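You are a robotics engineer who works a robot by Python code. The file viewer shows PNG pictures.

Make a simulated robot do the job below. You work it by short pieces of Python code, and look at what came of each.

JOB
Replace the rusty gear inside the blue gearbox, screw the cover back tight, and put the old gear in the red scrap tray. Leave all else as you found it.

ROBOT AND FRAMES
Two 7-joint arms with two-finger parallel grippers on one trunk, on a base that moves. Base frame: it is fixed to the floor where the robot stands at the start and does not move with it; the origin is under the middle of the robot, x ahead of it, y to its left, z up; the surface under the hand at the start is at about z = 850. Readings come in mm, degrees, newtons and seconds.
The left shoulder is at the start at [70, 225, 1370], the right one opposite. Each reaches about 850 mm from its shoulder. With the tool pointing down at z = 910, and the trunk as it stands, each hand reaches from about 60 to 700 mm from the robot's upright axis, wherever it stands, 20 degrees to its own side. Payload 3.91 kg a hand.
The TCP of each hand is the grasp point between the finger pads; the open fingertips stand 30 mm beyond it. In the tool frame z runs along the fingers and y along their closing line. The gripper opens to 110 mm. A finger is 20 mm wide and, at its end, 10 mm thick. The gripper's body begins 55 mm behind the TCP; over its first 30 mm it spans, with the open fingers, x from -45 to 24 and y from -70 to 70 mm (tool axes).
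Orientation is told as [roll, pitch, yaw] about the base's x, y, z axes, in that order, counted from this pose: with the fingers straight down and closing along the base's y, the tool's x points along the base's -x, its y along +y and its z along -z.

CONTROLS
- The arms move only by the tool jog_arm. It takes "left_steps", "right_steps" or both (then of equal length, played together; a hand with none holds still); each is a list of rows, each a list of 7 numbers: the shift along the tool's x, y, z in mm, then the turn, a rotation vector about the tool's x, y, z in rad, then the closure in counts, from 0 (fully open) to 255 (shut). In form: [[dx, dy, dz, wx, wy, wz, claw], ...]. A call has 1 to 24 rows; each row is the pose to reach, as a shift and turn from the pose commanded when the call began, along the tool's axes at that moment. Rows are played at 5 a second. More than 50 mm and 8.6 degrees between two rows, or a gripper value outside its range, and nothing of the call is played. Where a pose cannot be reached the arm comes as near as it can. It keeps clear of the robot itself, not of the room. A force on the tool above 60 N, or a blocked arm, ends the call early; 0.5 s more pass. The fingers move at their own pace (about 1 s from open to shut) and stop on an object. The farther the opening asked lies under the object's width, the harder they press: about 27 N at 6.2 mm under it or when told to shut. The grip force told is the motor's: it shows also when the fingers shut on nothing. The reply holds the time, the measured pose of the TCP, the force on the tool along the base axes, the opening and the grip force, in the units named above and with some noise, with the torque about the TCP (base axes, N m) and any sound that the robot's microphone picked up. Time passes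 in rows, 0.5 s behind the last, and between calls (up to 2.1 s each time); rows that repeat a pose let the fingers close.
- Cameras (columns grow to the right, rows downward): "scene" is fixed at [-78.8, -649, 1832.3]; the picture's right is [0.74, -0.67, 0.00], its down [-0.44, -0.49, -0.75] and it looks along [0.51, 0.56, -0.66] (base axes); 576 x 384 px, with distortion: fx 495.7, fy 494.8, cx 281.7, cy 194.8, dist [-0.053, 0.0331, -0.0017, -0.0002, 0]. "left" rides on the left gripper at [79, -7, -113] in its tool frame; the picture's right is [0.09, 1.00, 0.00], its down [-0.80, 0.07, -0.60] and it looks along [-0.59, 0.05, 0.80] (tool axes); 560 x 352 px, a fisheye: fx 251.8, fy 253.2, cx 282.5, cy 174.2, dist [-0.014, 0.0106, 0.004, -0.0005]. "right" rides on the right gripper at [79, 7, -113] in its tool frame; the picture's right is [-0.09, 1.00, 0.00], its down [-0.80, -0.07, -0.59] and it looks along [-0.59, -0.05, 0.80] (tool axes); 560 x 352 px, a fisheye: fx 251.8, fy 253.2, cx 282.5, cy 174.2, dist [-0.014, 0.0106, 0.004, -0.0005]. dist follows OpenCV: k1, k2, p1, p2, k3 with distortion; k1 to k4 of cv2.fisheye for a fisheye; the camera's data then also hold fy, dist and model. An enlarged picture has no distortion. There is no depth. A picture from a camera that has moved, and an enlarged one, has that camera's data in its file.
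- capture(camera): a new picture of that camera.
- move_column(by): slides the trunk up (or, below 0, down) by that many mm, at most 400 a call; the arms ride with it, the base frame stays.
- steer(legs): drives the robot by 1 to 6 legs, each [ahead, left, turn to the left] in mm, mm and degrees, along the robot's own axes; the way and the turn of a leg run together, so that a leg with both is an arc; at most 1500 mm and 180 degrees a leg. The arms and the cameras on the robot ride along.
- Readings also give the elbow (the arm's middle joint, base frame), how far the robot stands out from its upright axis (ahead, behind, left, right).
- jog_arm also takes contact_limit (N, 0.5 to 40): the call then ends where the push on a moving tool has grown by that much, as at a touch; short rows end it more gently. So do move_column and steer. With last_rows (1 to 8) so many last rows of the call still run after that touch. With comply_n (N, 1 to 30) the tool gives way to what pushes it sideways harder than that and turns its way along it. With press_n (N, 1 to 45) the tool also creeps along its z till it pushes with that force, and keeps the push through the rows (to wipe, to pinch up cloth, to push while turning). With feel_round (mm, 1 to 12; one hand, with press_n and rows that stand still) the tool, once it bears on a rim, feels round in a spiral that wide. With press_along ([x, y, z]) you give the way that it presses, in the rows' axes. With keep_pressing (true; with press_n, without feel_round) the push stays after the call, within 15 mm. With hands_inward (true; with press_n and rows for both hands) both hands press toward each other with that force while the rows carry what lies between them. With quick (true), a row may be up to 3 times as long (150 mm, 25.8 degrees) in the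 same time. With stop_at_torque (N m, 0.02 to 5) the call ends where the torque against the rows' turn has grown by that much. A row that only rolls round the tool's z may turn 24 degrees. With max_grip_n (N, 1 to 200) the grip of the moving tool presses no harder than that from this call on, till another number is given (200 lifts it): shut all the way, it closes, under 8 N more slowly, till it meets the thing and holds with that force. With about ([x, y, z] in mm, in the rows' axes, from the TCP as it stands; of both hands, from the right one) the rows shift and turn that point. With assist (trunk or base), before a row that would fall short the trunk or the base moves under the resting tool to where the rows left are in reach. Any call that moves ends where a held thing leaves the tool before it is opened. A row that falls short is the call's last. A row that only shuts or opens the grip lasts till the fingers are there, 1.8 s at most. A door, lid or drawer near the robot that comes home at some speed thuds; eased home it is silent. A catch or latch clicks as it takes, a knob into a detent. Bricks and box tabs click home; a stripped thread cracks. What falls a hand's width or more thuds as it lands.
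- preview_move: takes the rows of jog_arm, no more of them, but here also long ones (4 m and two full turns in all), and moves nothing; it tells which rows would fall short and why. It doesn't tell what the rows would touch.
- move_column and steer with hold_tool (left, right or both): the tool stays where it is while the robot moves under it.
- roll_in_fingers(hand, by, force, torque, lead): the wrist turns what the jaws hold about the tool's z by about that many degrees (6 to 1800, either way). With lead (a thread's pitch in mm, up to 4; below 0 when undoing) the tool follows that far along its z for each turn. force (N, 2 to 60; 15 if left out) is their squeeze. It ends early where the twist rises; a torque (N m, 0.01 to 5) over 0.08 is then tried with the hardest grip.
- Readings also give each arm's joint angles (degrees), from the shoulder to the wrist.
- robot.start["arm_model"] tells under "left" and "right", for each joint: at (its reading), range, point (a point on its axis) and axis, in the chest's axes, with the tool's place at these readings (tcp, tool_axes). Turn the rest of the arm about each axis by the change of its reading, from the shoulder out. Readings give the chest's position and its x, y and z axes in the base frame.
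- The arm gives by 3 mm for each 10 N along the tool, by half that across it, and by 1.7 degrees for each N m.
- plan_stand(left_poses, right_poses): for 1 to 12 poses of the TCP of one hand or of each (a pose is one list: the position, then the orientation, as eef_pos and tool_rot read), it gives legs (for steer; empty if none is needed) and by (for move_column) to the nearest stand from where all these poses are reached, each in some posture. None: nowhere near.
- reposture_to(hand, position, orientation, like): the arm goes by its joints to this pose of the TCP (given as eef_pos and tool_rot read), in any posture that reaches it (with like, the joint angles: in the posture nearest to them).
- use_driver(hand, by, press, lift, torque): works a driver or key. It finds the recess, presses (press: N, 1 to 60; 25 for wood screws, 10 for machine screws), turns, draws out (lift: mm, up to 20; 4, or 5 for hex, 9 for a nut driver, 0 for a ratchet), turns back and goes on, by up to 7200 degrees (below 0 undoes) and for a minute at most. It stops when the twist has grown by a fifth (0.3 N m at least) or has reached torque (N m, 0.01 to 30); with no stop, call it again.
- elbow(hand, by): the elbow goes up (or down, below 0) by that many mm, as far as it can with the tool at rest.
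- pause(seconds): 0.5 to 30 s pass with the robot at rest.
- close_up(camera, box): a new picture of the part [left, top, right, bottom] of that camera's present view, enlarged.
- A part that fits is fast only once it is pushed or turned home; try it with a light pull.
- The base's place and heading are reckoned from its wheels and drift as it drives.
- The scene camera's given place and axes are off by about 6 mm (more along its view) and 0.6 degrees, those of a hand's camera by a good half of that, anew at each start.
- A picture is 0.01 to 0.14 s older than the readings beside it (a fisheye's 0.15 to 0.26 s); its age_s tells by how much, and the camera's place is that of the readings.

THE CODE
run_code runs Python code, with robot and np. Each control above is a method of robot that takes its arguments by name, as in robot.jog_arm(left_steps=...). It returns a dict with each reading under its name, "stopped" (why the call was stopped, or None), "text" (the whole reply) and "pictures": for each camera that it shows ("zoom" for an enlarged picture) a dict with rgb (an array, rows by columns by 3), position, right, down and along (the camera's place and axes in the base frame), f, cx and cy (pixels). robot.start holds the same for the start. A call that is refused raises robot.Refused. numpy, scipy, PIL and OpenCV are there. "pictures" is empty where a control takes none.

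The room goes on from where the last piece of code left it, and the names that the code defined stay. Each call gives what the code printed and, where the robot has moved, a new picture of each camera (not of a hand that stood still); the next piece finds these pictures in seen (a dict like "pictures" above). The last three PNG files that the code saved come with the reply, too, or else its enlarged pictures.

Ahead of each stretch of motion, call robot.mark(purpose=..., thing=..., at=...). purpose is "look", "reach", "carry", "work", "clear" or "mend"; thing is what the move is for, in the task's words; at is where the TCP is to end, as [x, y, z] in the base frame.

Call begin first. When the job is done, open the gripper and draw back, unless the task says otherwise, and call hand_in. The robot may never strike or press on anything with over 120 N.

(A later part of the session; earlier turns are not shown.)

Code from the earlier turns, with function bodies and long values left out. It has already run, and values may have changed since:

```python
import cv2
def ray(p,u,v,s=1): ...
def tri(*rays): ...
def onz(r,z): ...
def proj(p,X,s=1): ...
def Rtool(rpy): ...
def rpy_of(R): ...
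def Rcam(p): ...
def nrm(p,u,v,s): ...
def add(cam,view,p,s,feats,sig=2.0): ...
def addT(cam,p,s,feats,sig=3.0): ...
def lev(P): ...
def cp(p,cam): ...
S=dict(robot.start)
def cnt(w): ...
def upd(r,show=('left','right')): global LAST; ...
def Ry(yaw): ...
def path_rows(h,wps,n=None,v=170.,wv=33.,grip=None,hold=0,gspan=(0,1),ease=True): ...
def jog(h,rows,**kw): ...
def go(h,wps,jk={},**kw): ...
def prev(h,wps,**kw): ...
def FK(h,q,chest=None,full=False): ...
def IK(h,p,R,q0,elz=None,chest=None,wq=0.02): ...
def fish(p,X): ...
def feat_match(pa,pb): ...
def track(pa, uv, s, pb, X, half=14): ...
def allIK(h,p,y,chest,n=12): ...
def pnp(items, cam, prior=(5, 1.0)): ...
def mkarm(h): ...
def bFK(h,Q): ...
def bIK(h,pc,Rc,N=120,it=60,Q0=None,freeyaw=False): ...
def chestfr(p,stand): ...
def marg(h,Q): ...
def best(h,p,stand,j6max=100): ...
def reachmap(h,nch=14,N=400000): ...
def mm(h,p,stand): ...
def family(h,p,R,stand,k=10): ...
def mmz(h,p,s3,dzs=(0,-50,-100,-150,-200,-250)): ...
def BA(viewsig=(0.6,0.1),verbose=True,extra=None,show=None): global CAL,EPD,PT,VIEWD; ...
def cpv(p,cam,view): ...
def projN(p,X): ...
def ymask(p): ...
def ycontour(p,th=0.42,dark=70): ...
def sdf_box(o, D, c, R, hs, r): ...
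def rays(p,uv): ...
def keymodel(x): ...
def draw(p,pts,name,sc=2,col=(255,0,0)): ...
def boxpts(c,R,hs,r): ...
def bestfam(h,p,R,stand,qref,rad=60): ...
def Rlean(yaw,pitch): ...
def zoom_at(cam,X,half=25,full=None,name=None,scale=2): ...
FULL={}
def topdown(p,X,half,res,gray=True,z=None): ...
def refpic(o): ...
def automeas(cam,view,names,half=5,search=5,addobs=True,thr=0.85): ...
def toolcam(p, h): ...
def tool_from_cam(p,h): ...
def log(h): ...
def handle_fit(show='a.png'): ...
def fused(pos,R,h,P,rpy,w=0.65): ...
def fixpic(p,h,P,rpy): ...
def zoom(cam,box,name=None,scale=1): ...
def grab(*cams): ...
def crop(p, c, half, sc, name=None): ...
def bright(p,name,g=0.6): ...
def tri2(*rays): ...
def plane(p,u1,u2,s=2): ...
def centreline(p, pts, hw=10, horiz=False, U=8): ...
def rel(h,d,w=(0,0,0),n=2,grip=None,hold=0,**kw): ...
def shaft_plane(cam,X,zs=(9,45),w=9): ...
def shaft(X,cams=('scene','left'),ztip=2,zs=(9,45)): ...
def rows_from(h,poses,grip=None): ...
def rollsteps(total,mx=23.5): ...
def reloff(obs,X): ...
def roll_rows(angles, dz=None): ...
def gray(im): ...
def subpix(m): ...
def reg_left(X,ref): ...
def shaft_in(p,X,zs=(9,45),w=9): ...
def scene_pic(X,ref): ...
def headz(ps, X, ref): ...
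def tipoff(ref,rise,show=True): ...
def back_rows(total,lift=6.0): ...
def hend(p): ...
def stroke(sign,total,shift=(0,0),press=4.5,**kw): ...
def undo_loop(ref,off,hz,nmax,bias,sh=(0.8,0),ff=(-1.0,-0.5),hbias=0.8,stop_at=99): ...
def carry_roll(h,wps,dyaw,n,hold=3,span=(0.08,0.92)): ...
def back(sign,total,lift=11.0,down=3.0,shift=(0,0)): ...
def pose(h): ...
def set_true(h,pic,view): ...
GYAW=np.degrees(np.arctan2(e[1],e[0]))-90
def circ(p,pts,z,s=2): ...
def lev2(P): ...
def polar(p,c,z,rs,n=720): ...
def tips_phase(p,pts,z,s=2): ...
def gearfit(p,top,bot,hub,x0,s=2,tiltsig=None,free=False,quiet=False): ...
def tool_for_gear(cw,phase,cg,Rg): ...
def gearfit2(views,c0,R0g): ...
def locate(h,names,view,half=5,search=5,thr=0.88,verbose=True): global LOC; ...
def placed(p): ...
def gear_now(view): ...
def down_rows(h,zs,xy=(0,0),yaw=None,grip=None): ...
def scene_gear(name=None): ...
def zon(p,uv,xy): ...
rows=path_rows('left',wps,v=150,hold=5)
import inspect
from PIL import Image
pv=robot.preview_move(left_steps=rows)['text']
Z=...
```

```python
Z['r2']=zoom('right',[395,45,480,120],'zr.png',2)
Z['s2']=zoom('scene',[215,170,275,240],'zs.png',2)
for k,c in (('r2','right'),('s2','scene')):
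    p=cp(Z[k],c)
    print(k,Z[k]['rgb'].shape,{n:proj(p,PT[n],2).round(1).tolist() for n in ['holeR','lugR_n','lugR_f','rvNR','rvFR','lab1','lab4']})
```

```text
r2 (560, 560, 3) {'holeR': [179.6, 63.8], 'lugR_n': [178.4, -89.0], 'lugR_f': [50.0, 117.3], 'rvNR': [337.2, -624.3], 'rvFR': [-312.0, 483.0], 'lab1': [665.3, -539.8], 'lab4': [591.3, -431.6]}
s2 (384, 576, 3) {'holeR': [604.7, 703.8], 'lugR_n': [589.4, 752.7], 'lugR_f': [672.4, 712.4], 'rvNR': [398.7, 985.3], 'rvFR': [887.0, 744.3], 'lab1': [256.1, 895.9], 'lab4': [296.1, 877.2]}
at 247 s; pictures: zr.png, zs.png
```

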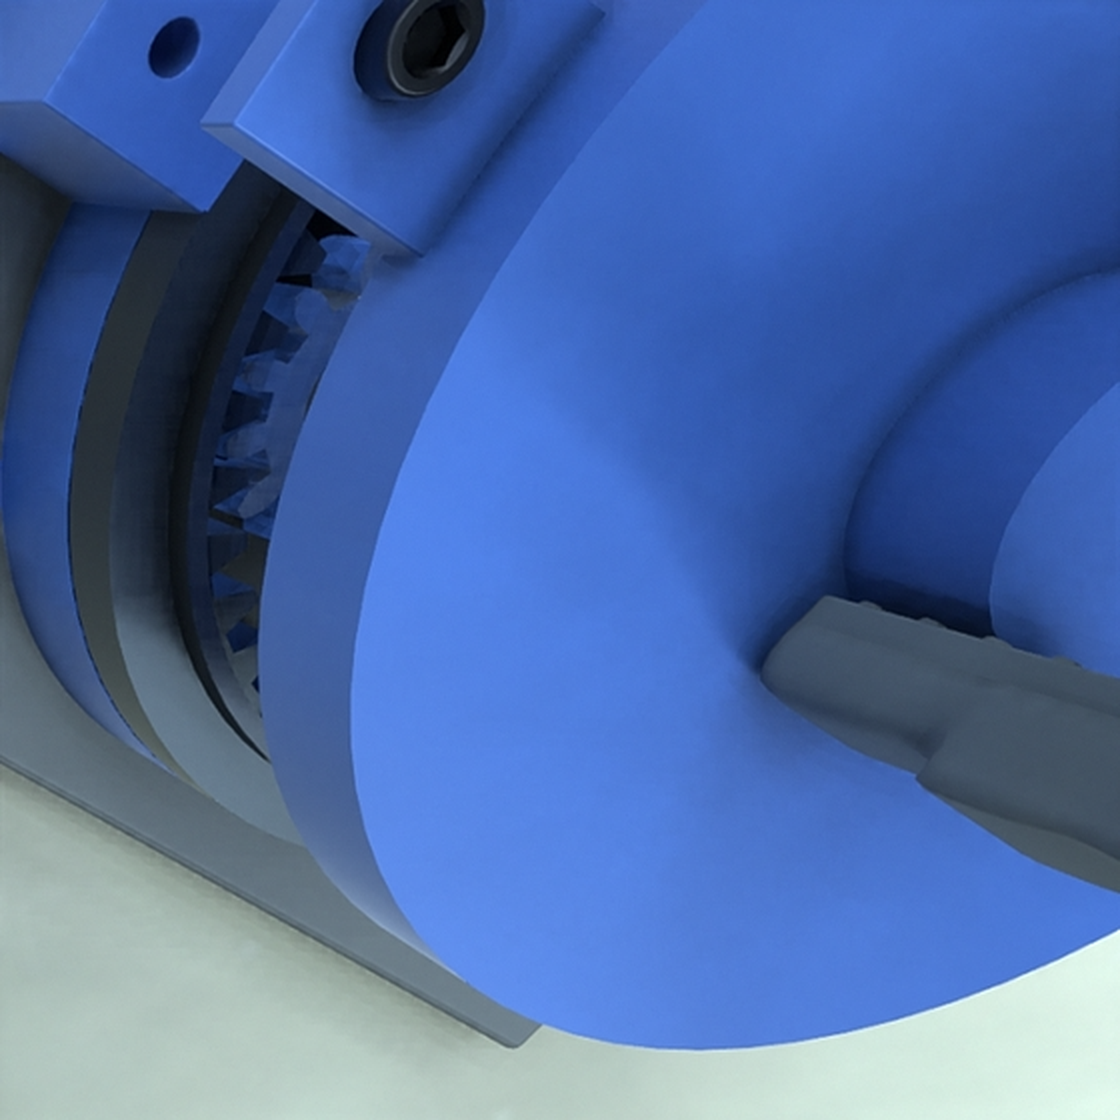

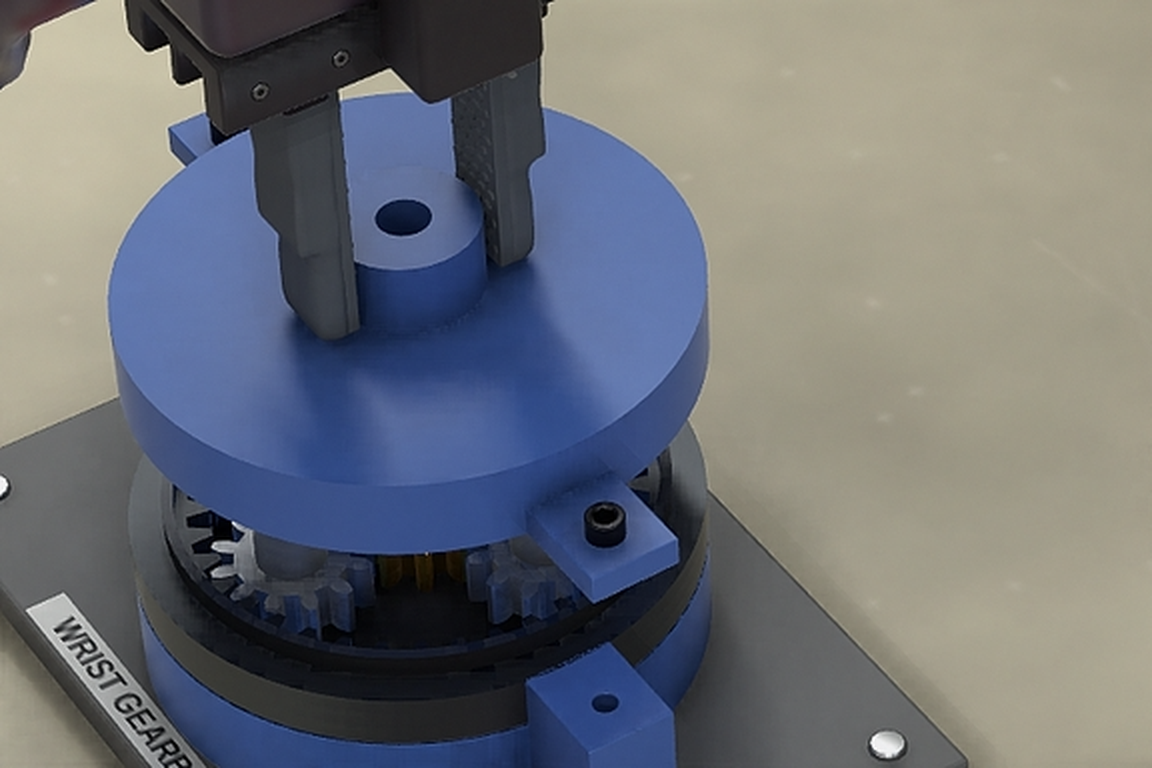

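```python
P,Rt=locate('right',['holeR','rvNR','rvFR','lab1','lab4','h1','h2','khole','lugR_f','lugR_n'],'cov1')
print(S['right_eef_pos'],S['right_tool_rot'])
Z['r3']=zoom_at('right',np.array([477,84,940.]),22,name='zr.png')
Z['r4']=zoom_at('right',np.array([490,168,994.]),22,name='zr2.png')
Z['s3']=zoom_at('scene',np.array([485,130,950.]),32,name='zs.png')
```

```text
cov1 {'holeR': (0.98, [-1.3, -1.8]), 'rvFR': (0.95, [-1.2, -2.1]), 'h1': (1.0, [-1.4, -1.8]), 'h2': (1.0, [-1.3, -1.8]), 'khole': (0.79, [-1.3, -1.7]), 'lugR_f': (0.86, [-0.5, 4.5])}
right true [ 600.49  -21.54 1078.62] [ 0.13  0.06 22.74] corr [ 1.16  1.58  0.1   0.04 -0.03  0.01] n 4 rms 0.5
[599.7, -23.3, 1078.8] [0.1, 0.1, 22.7]
at 247 s; pictures: zr.png, zr2.png, zs.png
```

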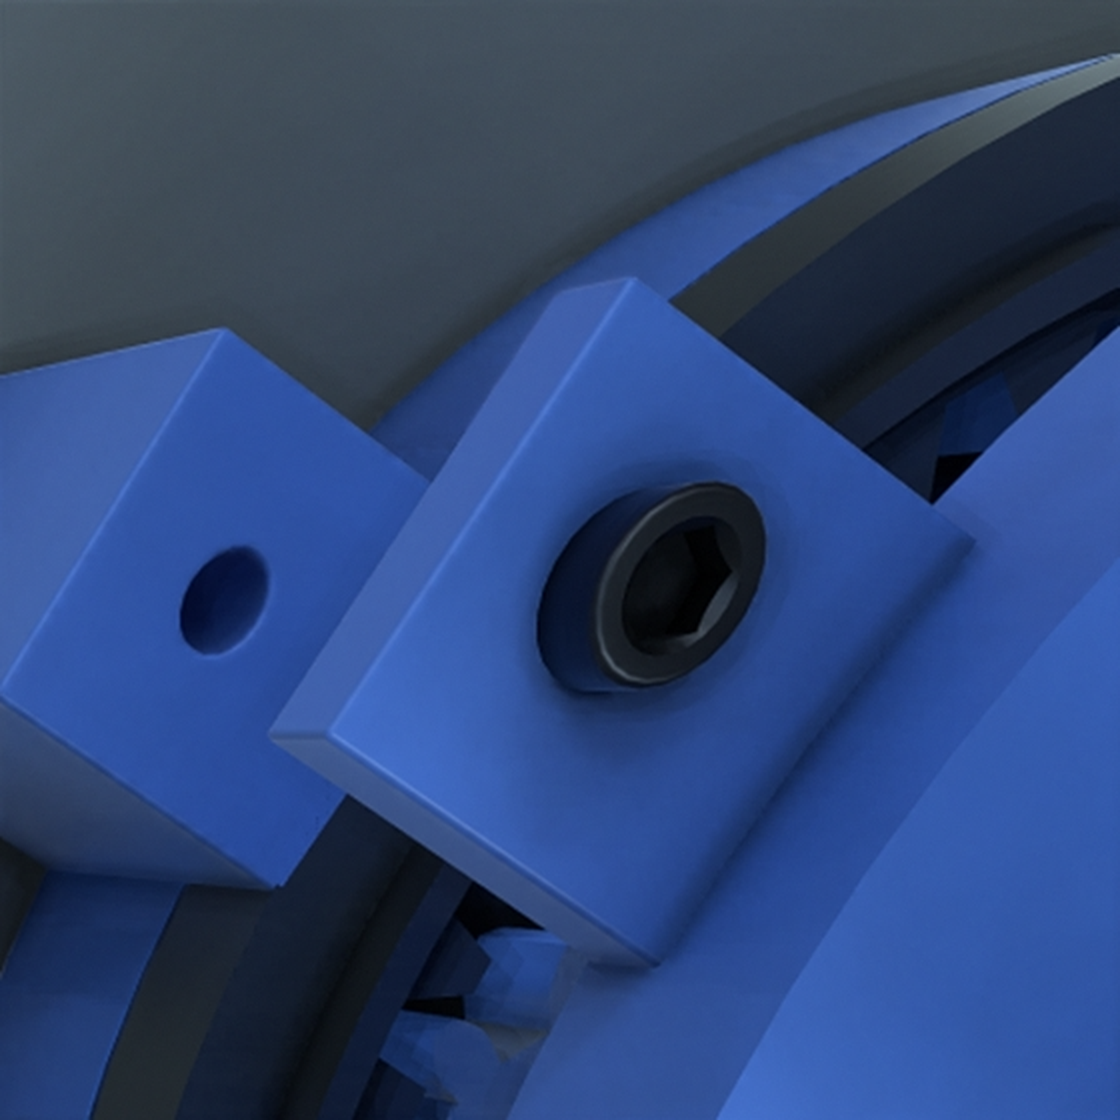

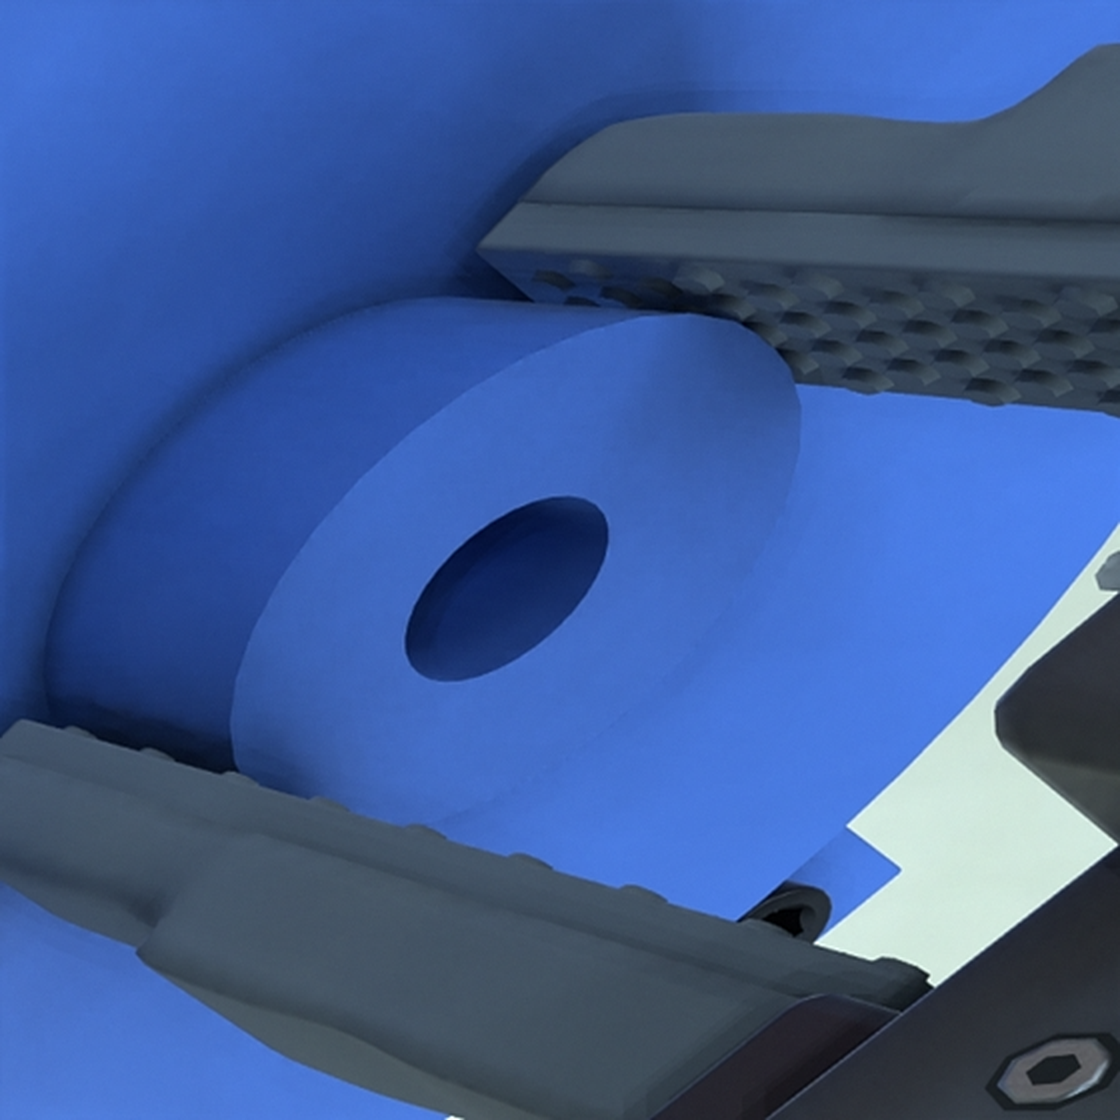

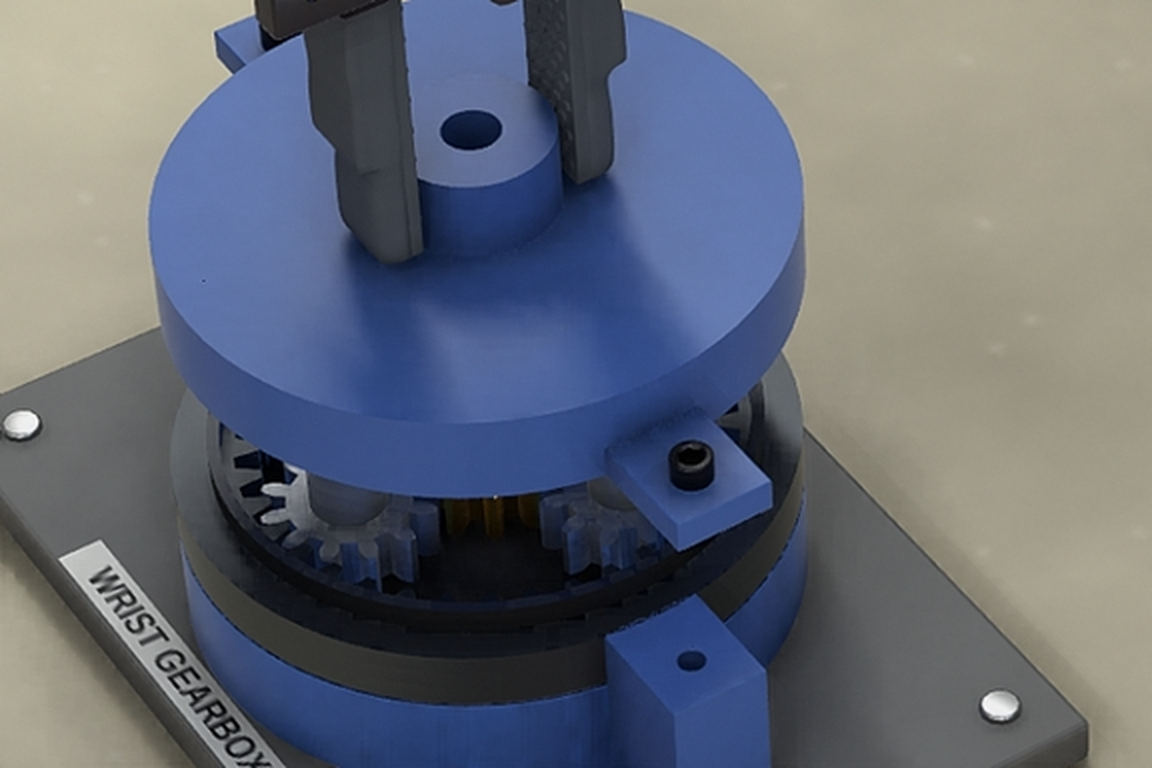

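```python
r3=placed(Z['r3']); r4=placed(Z['r4']); s3=cp(Z['s3'],'scene')
for n,uv in (('holeR',(225,600)),('lugR_n',(221,328)),('lugR_f',(1,696))): print(n,proj(r3,PT[n],2).round(1),uv)
for n,uv in (('holeR',(691,661)),('rvFR',(1000,705)),('rvNL',(22,424))): print(n,proj(s3,PT[n],2).round(1),uv)
M={}
M['bore']=tri2(ray(r4,507,588,2),ray(s3,471,130,2))
M['earR_n']=tri2(ray(r3,633,278,2),ray(s3,678,528,2))
M['earR_f']=tri2(ray(r3,329,740,2),ray(s3,772,480,2))
M['screwR']=tri2(ray(r3,680,584,2),ray(s3,692,458,2))
M['earL_n']=tri2(ray(r4,901,870,2),ray(s3,215,31,2))
PT['bore']=np.array([488.05,171.1,944.7])
for k,(x,e) in M.items(): print(k,x.round(2),e,(x-PT[k]).round(2))
print(pose('left'))
```

```text
holeR [223.7 599.9] (225, 600)
lugR_n [221.3 331. ] (221, 328)
lugR_f [ -3.1 694. ] (1, 696)
holeR [691.4 661.6] (691, 661)
rvFR [999.9 705.8] (1000, 705)
rvNL [ 21.2 424.2] (22, 424)
bore [489.68 170.09 993.95] [0.03, 0.03] [ 1.63 -1.01 49.25]
earR_n [466.3   72.85 958.67] [0.2, 0.2] [ 2.5  -1.12 47.68]
earR_f [489.99  70.12 959.33] [0.08, 0.08] [ 2.74 -1.27 48.34]
screwR [478.17  82.31 964.82] [0.23, 0.23] [ 1.19 -1.42 47.8 ]
earL_n [490.13 270.43 960.35] [0.12, 0.12] [ 0.59 -1.26 49.4 ]
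(array([ 490.3,  168.4, 1006.4]), array([[ 0.12533152,  0.9921147 ,  0.00065624],
       [ 0.9921011 , -0.12533323,  0.00519468],
       [ 0.00523596,  0.        , -0.99998629]]))
at 247 s; pictures: none, as the robot has not moved
```

```python
r=rel('left',(-1.4,1.0,-12.0),w=(-0.3,0,-0.55),n=3,hold=4)
def covmeas(tag):
    P,Rt=locate('right',['holeR','rvNR','rvFR','lab1','lab4','h1','h2','khole'],tag)
    grab('scene')
    zc=pose('left')[0][2]-1006.4
    Z['r3']=zoom_at('right',np.array([477,84,940.+zc*0.7]),22,name='zr.png')
    Z['r4']=zoom_at('right',np.array([490,175,994.+zc]),22,name='zr2.png')
    Z['s3']=zoom_at('scene',np.array([485,130,950.+zc]),32,name='zs.png')
    r3=placed(Z['r3']); r4=placed(Z['r4']); s3=cp(Z['s3'],'scene')
    d=np.array([0,0,48.7+zc])
    for k,p in (('r3',r3),('r4',r4),('s3',s3)):
        print(k,{n:proj(p,PT[n]+d,2).round(0).tolist() for n in ['bore','earR_n','earR_f','screwR','earL_n']},'holeR',proj(p,PT['holeR'],2).round(0))
    return r3,r4,s3
r3,r4,s3=covmeas('cov2')
```

```text
t 248.7 stopped None
  left [485.9, 171.2, 994.2] [0.2, -0.2, -97.6] F [-0.4, -0.3, -4.4] T [-0.02, 0.03, 0.02] w 37.7 g 26.8 q [91.1, 18.8, -113.6, 104.4, -67.0, -5.2, 83.3]
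   left_mean force [0.2, 0.16, -4.53]
   right_mean force [0.05, 0.09, -0.51]
   left joints allow a turn about the tool's z of [270.0, -90.0]
   stops so far 1
cov2 {'holeR': (0.95, [-1.2, -1.8]), 'rvFR': (0.96, [-1.1, -2.1]), 'h1': (1.0, [-1.3, -1.8]), 'h2': (1.0, [-1.2, -1.8]), 'khole': (0.79, [-1.2, -1.7])}
right true [ 600.42  -21.54 1078.51] [ 0.13  0.06 22.74] corr [ 1.07  1.57  0.1   0.04 -0.02  0.01] n 4 rms 0.5
r3 {'bore': [1992.0, 1335.0], 'earR_n': [647.0, 235.0], 'earR_f': [352.0, 691.0], 'screwR': [682.0, 567.0], 'earL_n': [2544.0, 1744.0]} holeR [294. 591.]
r4 {'bore': [451.0, 547.0], 'earR_n': [-524.0, -250.0], 'earR_f': [-739.0, 80.0], 'screwR': [-499.0, -10.0], 'earL_n': [851.0, 844.0]} holeR [-781.    7.]
s3 {'bore': [466.0, 139.0], 'earR_n': [667.0, 532.0], 'earR_f': [760.0, 487.0], 'screwR': [685.0, 459.0], 'earL_n': [215.0, 37.0]} holeR [691. 625.]
at 249 s; pictures: scene, left, zr.png, zr2.png, zs.png
```

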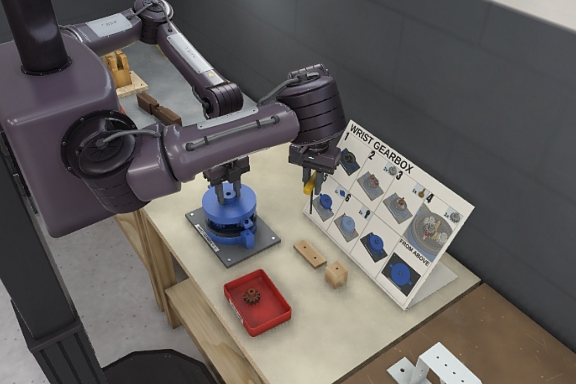

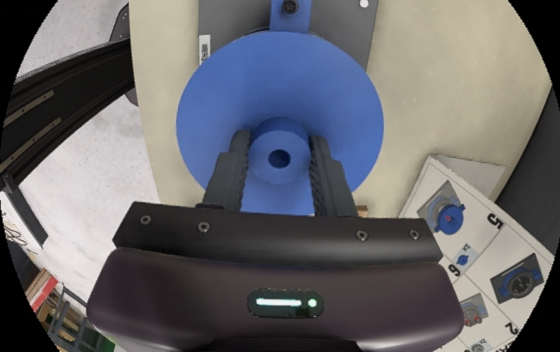

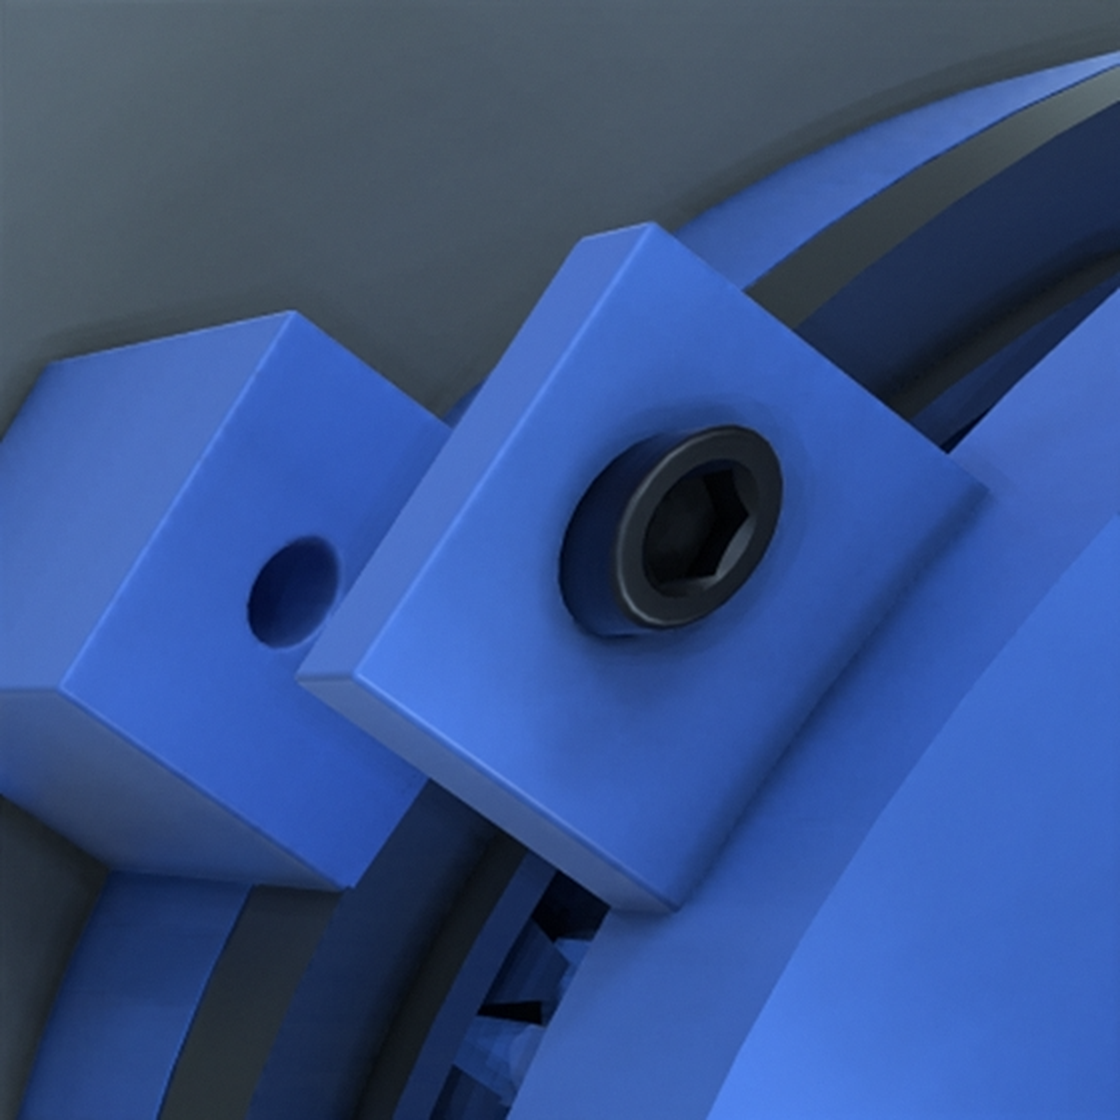

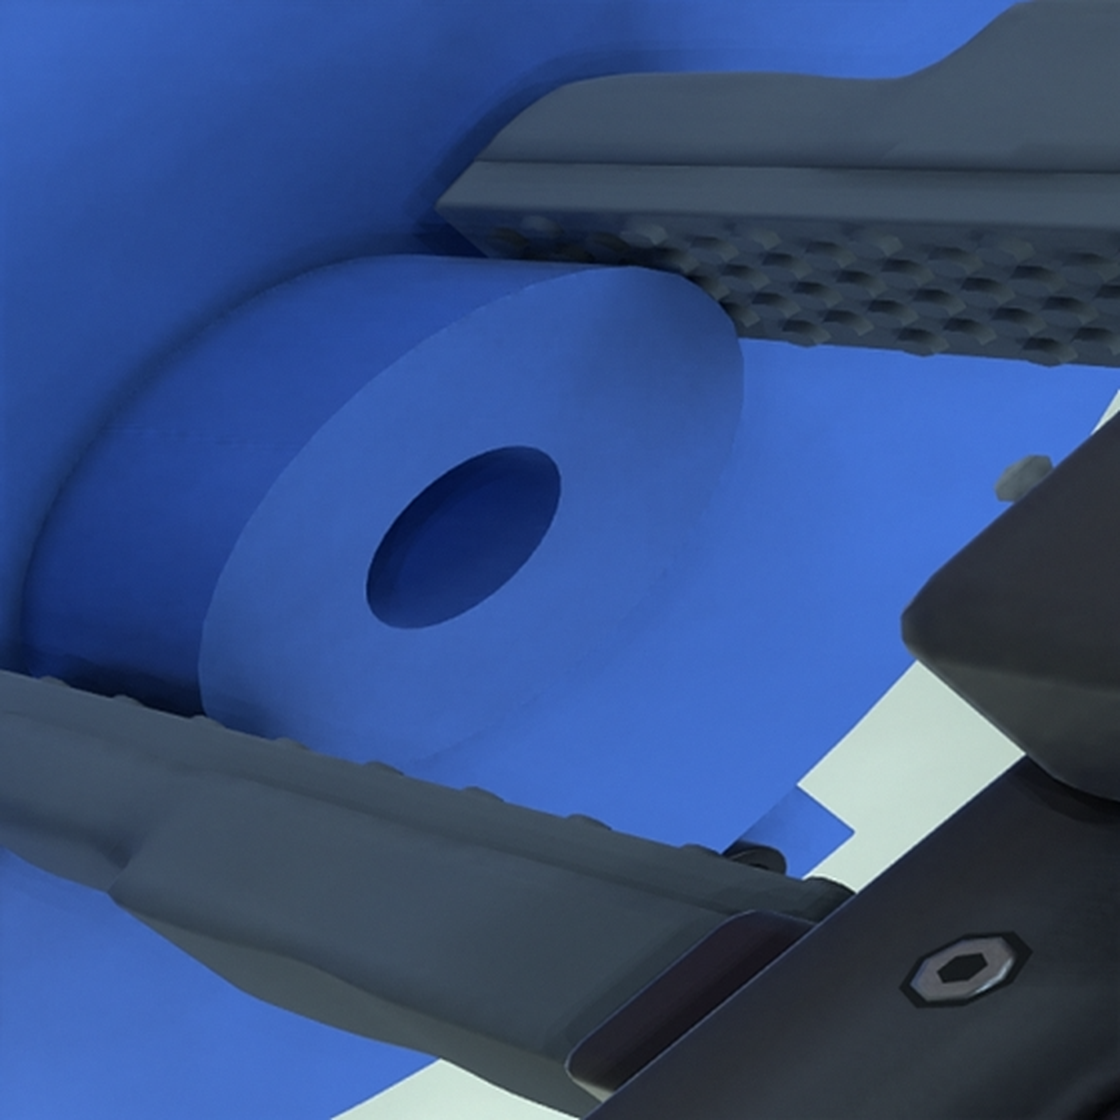

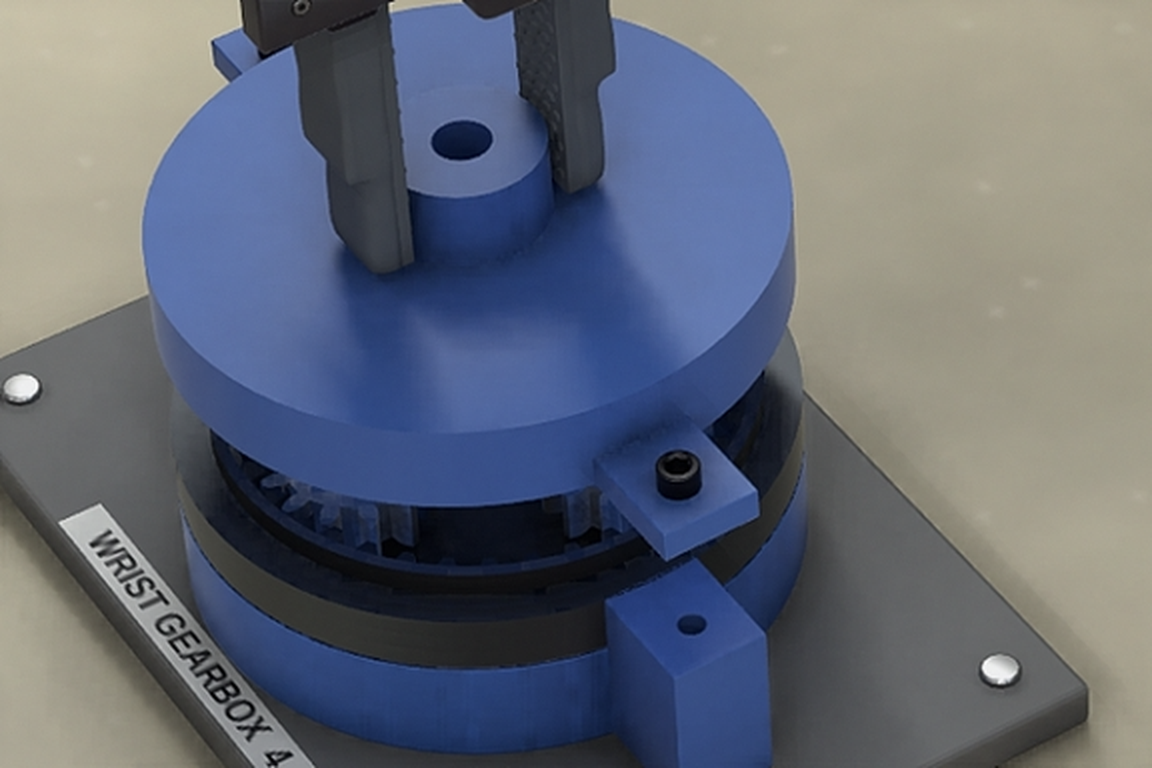

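```python
M={}
M['bore']=tri2(ray(r4,463,537,2),ray(s3,462,140,2))
M['earR_n']=tri2(ray(r3,652,222,2),ray(s3,664,538,2))
M['earR_f']=tri2(ray(r3,356,679,2),ray(s3,757,491,2))
M['screwR']=tri2(ray(r3,697,527,2),ray(s3,678,467,2))
M['earL_n']=tri2(ray(r4,855,831,2),ray(s3,212,41,2))
for k,(x,e) in M.items(): print(k,x.round(2),e,(x-PT[k]).round(2))
print(circ(r4,[(367,590),(385,624),(420,628),(500,597),(548,535),(561,490),(540,451),(500,448),(440,477),(385,537)],M['bore'][0][2]))
```

```text
bore [487.17 171.35 981.25] [0.05, 0.05] [-0.88  0.25 36.55]
earR_n [462.97  74.25 946.16] [0.18, 0.18] [-0.83  0.28 35.18]
earR_f [486.53  71.59 946.55] [0.08, 0.08] [-0.72  0.2  35.56]
screwR [474.97  83.7  952.47] [0.08, 0.08] [-2.01 -0.03 35.45]
earL_n [488.45 271.43 946.9 ] [0.01, 0.01] [-1.1  -0.26 35.95]
(array([487.36, 171.65]), np.float64(6.83), np.float64(0.45))
at 249 s; pictures: none, as the robot has not moved
```

```python
zs=[1,2.5,5,8,12,16,20,24,27,29.5,31.5,33,34.5,36,37.5,38.5,38.5,38.5]
rows=down_rows('left',zs,xy=(0.7,-0.1))
pv=robot.preview_move(left_steps=rows)['text']; print(pv[:100])
if 'every row' in pv:
    r=jog('left',rows,contact_limit=5)
    print(r['text'][-600:])
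    r3,r4,s3=covmeas('cov3')
```

```text
every row is in reach
t 252.6 stopped stopped in row 17 (left hand): the force on the tool changed by as much as was asked; the commanded pose now lies on the row's line, as far along as the tool got
  left [487.7, 171.8, 958.1] [0.0, -0.1, -97.8] F [0.3, 1.0, -4.3] T [-0.01, -0.02, 0.0] w 37.7 g 27.2 q [87.0, 17.5, -115.9, 99.9, -63.9, -7.6, 80.2]
   left joints allow a turn about the tool's z of [270.0, -100.0]
   stops so far 1
   stopped in row 17 (left hand) the force on the tool changed by as much as was asked; the commanded pose now lies on the row's line, as far along as the tool got
ight_joint angles: [105.7, 25.1, -119.3, 87.4, -68.0, 15.0, 122.3]
right_elbow: [388.7, -199.7, 1441.2]
left joints allow a turn about the tool's z of: [270.0, -100.0]
trunk travel left (down, up): [-870.0, 70.0]
robot x, y, heading: [83.9, 174.4, -6.3]
stands out: [583.0, 265.0, 367.0, 416.0]
chest position: [93.7, 172.2, 1376.0]
chest axes: [[0.9933, -0.1151, -0.0051], [0.1151, 0.9934, 0.0004], [0.005, -0.0009, 1.0]]
stops so far: 1
stopped in row 17 (left hand): the force on the tool changed by as much as was asked; the commanded pose now lies on the row's line, as far along as the tool got
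cov3 {'holeR': (0.82, [-5.0, -3.3]), 'rvFR': (0.95, [-1.2, -2.0]), 'h1': (1.0, [-1.4, -1.7]), 'h2': (1.0, [-1.3, -1.7]), 'khole': (0.79, [-1.3, -1.7])}
right true [ 600.27  -21.66 1079.1 ] [ 0.13  0.06 22.76] corr [ 1.02  1.43  0.68  0.05 -0.03  0.02] n 3 rms 0.43
r3 {'bore': [1796.0, 1275.0], 'earR_n': [538.0, 254.0], 'earR_f': [280.0, 676.0], 'screwR': [577.0, 560.0], 'earL_n': [2415.0, 1682.0]} holeR [480. 564.]
r4 {'bore': [461.0, 550.0], 'earR_n': [-508.0, -238.0], 'earR_f': [-707.0, 87.0], 'screwR': [-478.0, -1.0], 'earL_n': [938.0, 863.0]} holeR [-553.    2.]
s3 {'bore': [464.0, 142.0], 'earR_n': [662.0, 531.0], 'earR_f': [753.0, 486.0], 'screwR': [679.0, 459.0], 'earL_n': [217.0, 34.0]} holeR [679. 506.]
at 253 s; pictures: scene, left, zr.png, zr2.png, zs.png
```

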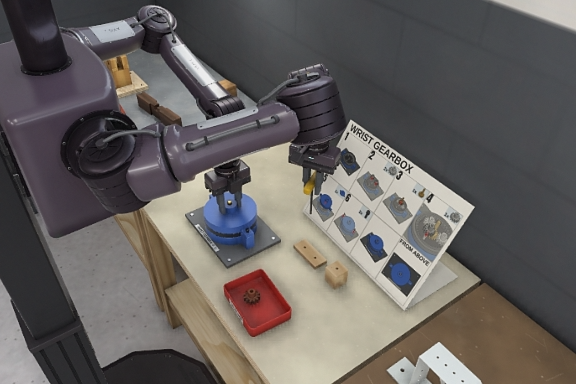

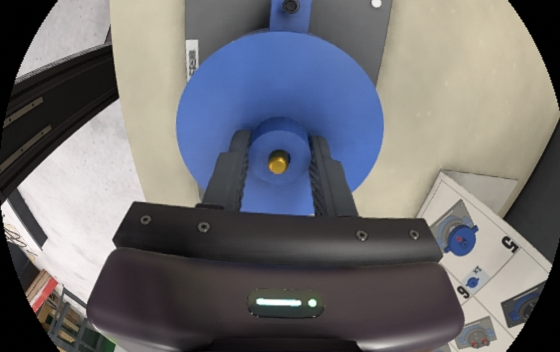

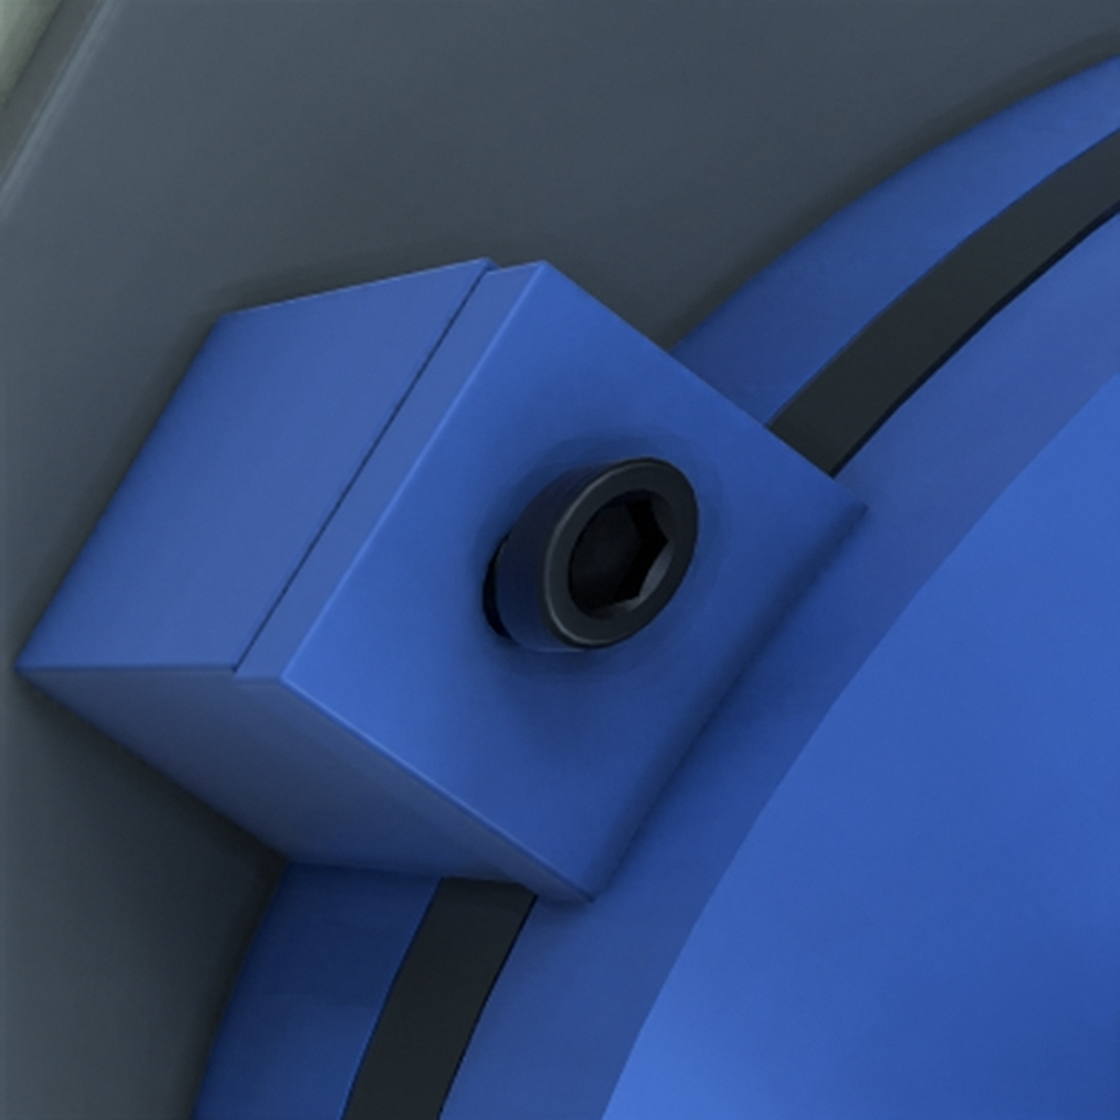

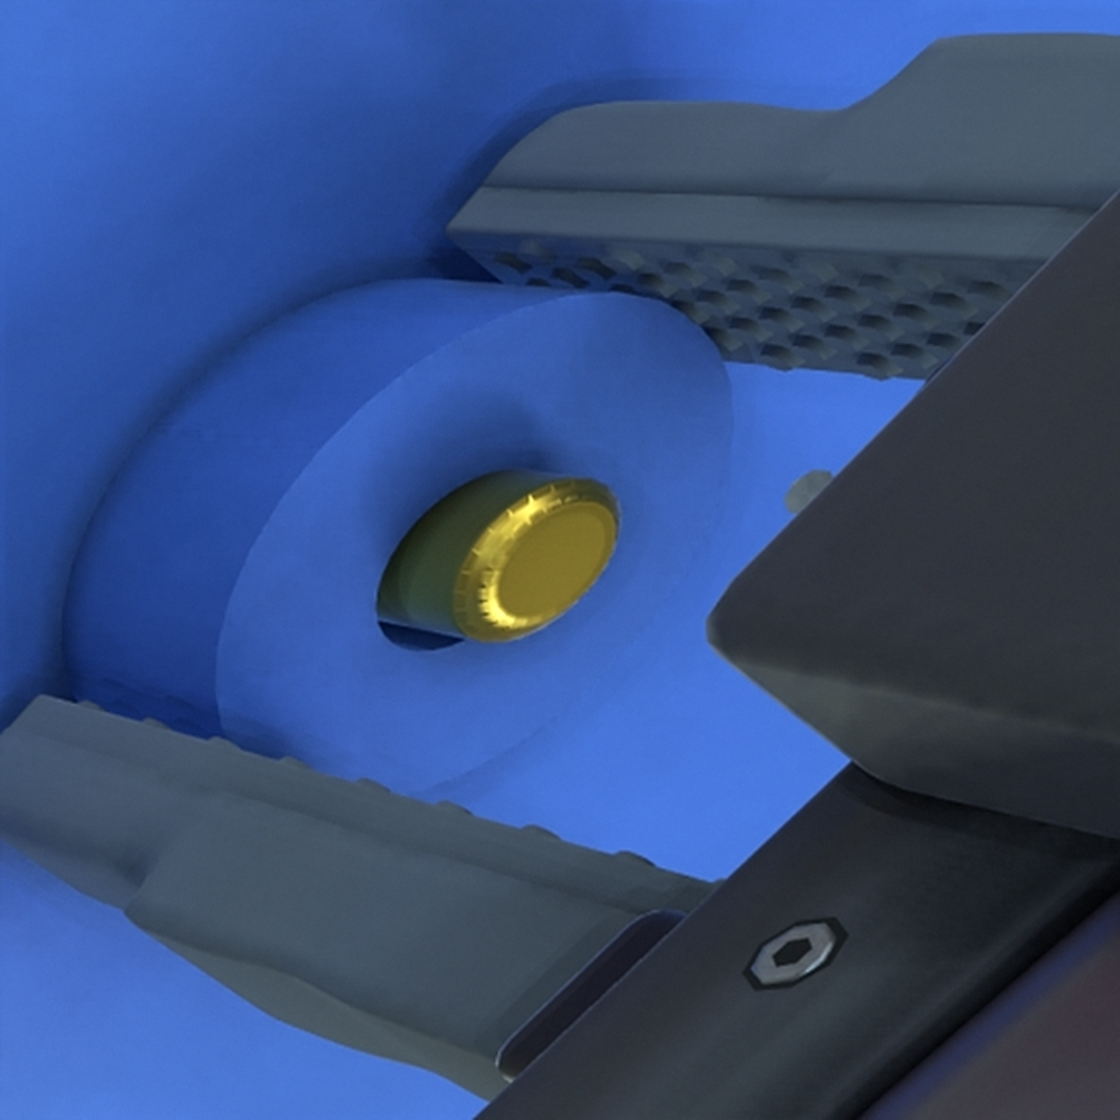

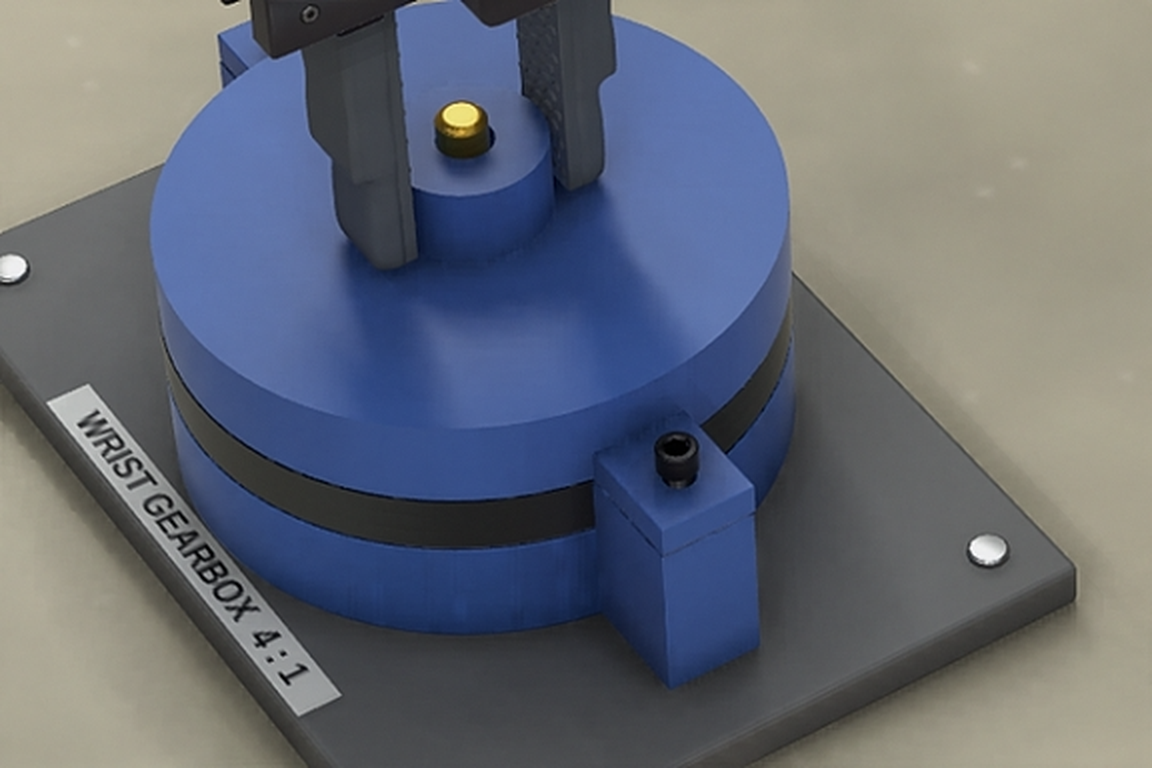

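```python
M={}
M['earR_n']=tri2(ray(r3,544,262,2),ray(s3,663,531,2))
M['earR_f']=tri2(ray(r3,285,683,2),ray(s3,753,486,2))
M['screwR']=tri2(ray(r3,621,553,2),ray(s3,676,448,2))
M['shaft']=tri2(ray(r4,555,562,2),ray(s3,461,115,2))
for k,(x,e) in M.items(): print(k,x.round(2),e,(x-PT[k]).round(2))
print('earL_n',onz(ray(s3,219,36,2),911.2),PT['earL_n'])
grab('left')
Z['l']=zoom('left',[262,0,318,40],'zl.png',2)
pl=cp(Z['l'],'left')
print({n:proj(pl,PT[n],2).round(0).tolist() for n in ['earL_n','earL_f','screwL','holeL']}, proj(pl,PT['screwL']+[0,0,3.5],2))
```

```text
earR_n [464.11  74.38 911.22] [0.28, 0.28] [0.32 0.41 0.23]
earR_f [487.51  71.96 910.91] [0.18, 0.18] [ 0.26  0.57 -0.08]
screwR [476.49  84.38 920.8 ] [0.23, 0.23] [-0.49  0.65  3.78]
shaft [487.69 171.33 953.63] [0.39, 0.39] [-0.45  0.24  0.9 ]
earL_n [489.6 271.  911.2] [489.54278321 271.69115434 910.95018598]
{'earL_n': [219.0, -308.0], 'earL_f': [1029.0, -220.0], 'screwL': [593.0, 255.0], 'holeL': [571.0, 263.0]} [597.83509977 250.20226417]
at 253 s; pictures: zl.png
```

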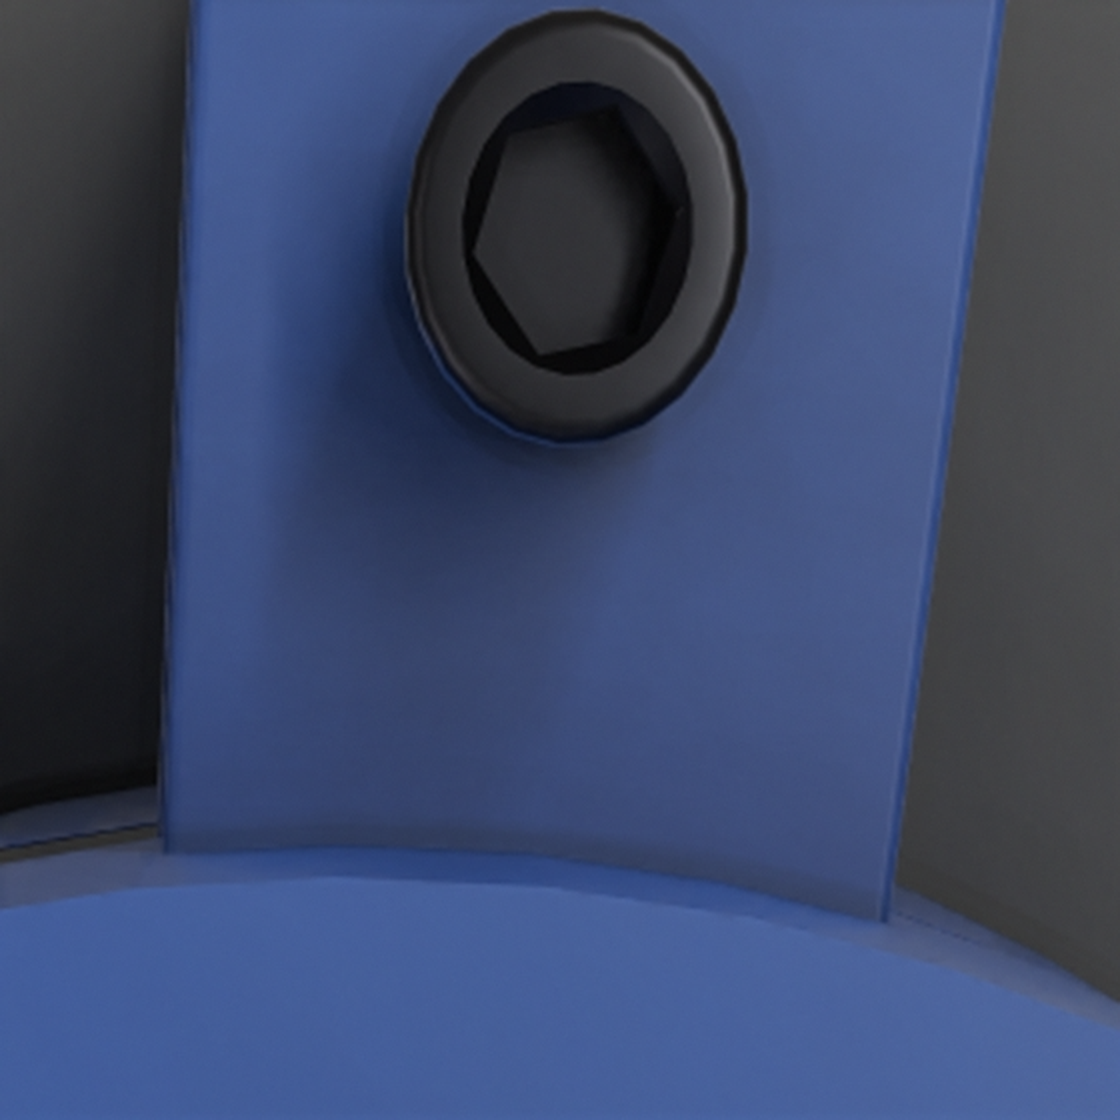

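```python
def edgepts(p,X,r0,z,dr=1.0,n=48,sign=None):
    I=cv2.GaussianBlur(p['rgb'].astype(np.float32),(0,0),0.8); out=[]
    for a in np.linspace(0,2*np.pi,n,endpoint=False):
        rs=np.linspace(r0-dr,r0+dr,81); uv=np.array([proj(p,[X[0]+r*np.cos(a),X[1]+r*np.sin(a),z]) for r in rs]).astype(np.float32)
        v=cv2.remap(I,uv[:,0][None],uv[:,1][None],cv2.INTER_LINEAR)[0]; b=v[:,2]-v[:,0]
        g=np.gradient(b); i=np.argmax(g); out.append((np.degrees(a),rs[i],g[i],uv[i]))
    return out
c=onz(ray(pl,577,226,2),920.5); print(c)
E=edgepts(pl,c,5.0,920.5); print(circ(pl,[e[3] for e in E],920.5,s=1)); print(np.round([e[1] for e in E],2))
for v in (100,220,400,800):
    row=pl['rgb'][v//2].astype(float)
    b=row[:,2]-row[:,0]; g=np.gradient(cv2.GaussianBlur(b[None],(0,0),1)[0]); i0=np.argmax(g[60:120])+60; i1=np.argmin(g[430:520])+430
    a_,b_=onz(ray(pl,i0,v//2),911.0),onz(ray(pl,i1,v//2),911.0); print(v,a_,b_,(b_-a_)[:2]@[np.cos(np.radians(GYAW)),np.sin(np.radians(GYAW))])
E=edgepts(r3,M['screwR'][0],5.0,920.8); print(np.round([e[1] for e in E],2))
print(pl['position'])
```

```text
[499.1 258.9 920.5]
(array([499.13, 258.77]), np.float64(4.88), np.float64(0.07))
[4.92 4.9  4.85 4.82 4.82 4.82 4.8  4.78 4.75 4.78 4.72 4.78 4.72 4.75 4.7  4.75 4.72 4.75 4.72 4.8  4.78 4.82 4.8  4.88 4.88 4.92 4.95 4.95 4.9  4.92 4.92 4.95 4.95
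 4.97 4.95 5.   4.95 4.95 4.95 4.97 5.   5.03 5.   5.03 4.97 4.97 4.97 4.95]
100 [487.9 262.7 911. ] [512.  261.5 911. ] 24.054432299675874
220 [487.6 259.9 911. ] [511.6 258.7 911. ] 23.95526112547552
400 [487.  255.5 911. ] [511.1 254.4 911. ] 24.04158402322618
800 [485.8 245.2 911. ] [509.7 244.  911. ] 23.856089951275166
[4.92 4.88 4.95 4.95 4.95 4.88 4.95 4.95 4.92 4.95 4.95 4.9  4.95 4.9  4.95 4.95 4.88 4.85 4.85 4.88 4.88 4.82 4.85 4.85 4.8  4.8  4.8  4.78 4.9  4.92 5.18 5.45 5.95
 4.85 4.9  4.9  4.12 5.   4.92 5.   4.88 4.85 4.88 4.88 4.88 4.92 4.9  4.92]
[ 493.28888349  253.54869928 1072.38263157]
at 253 s; pictures: none, as the robot has not moved
```

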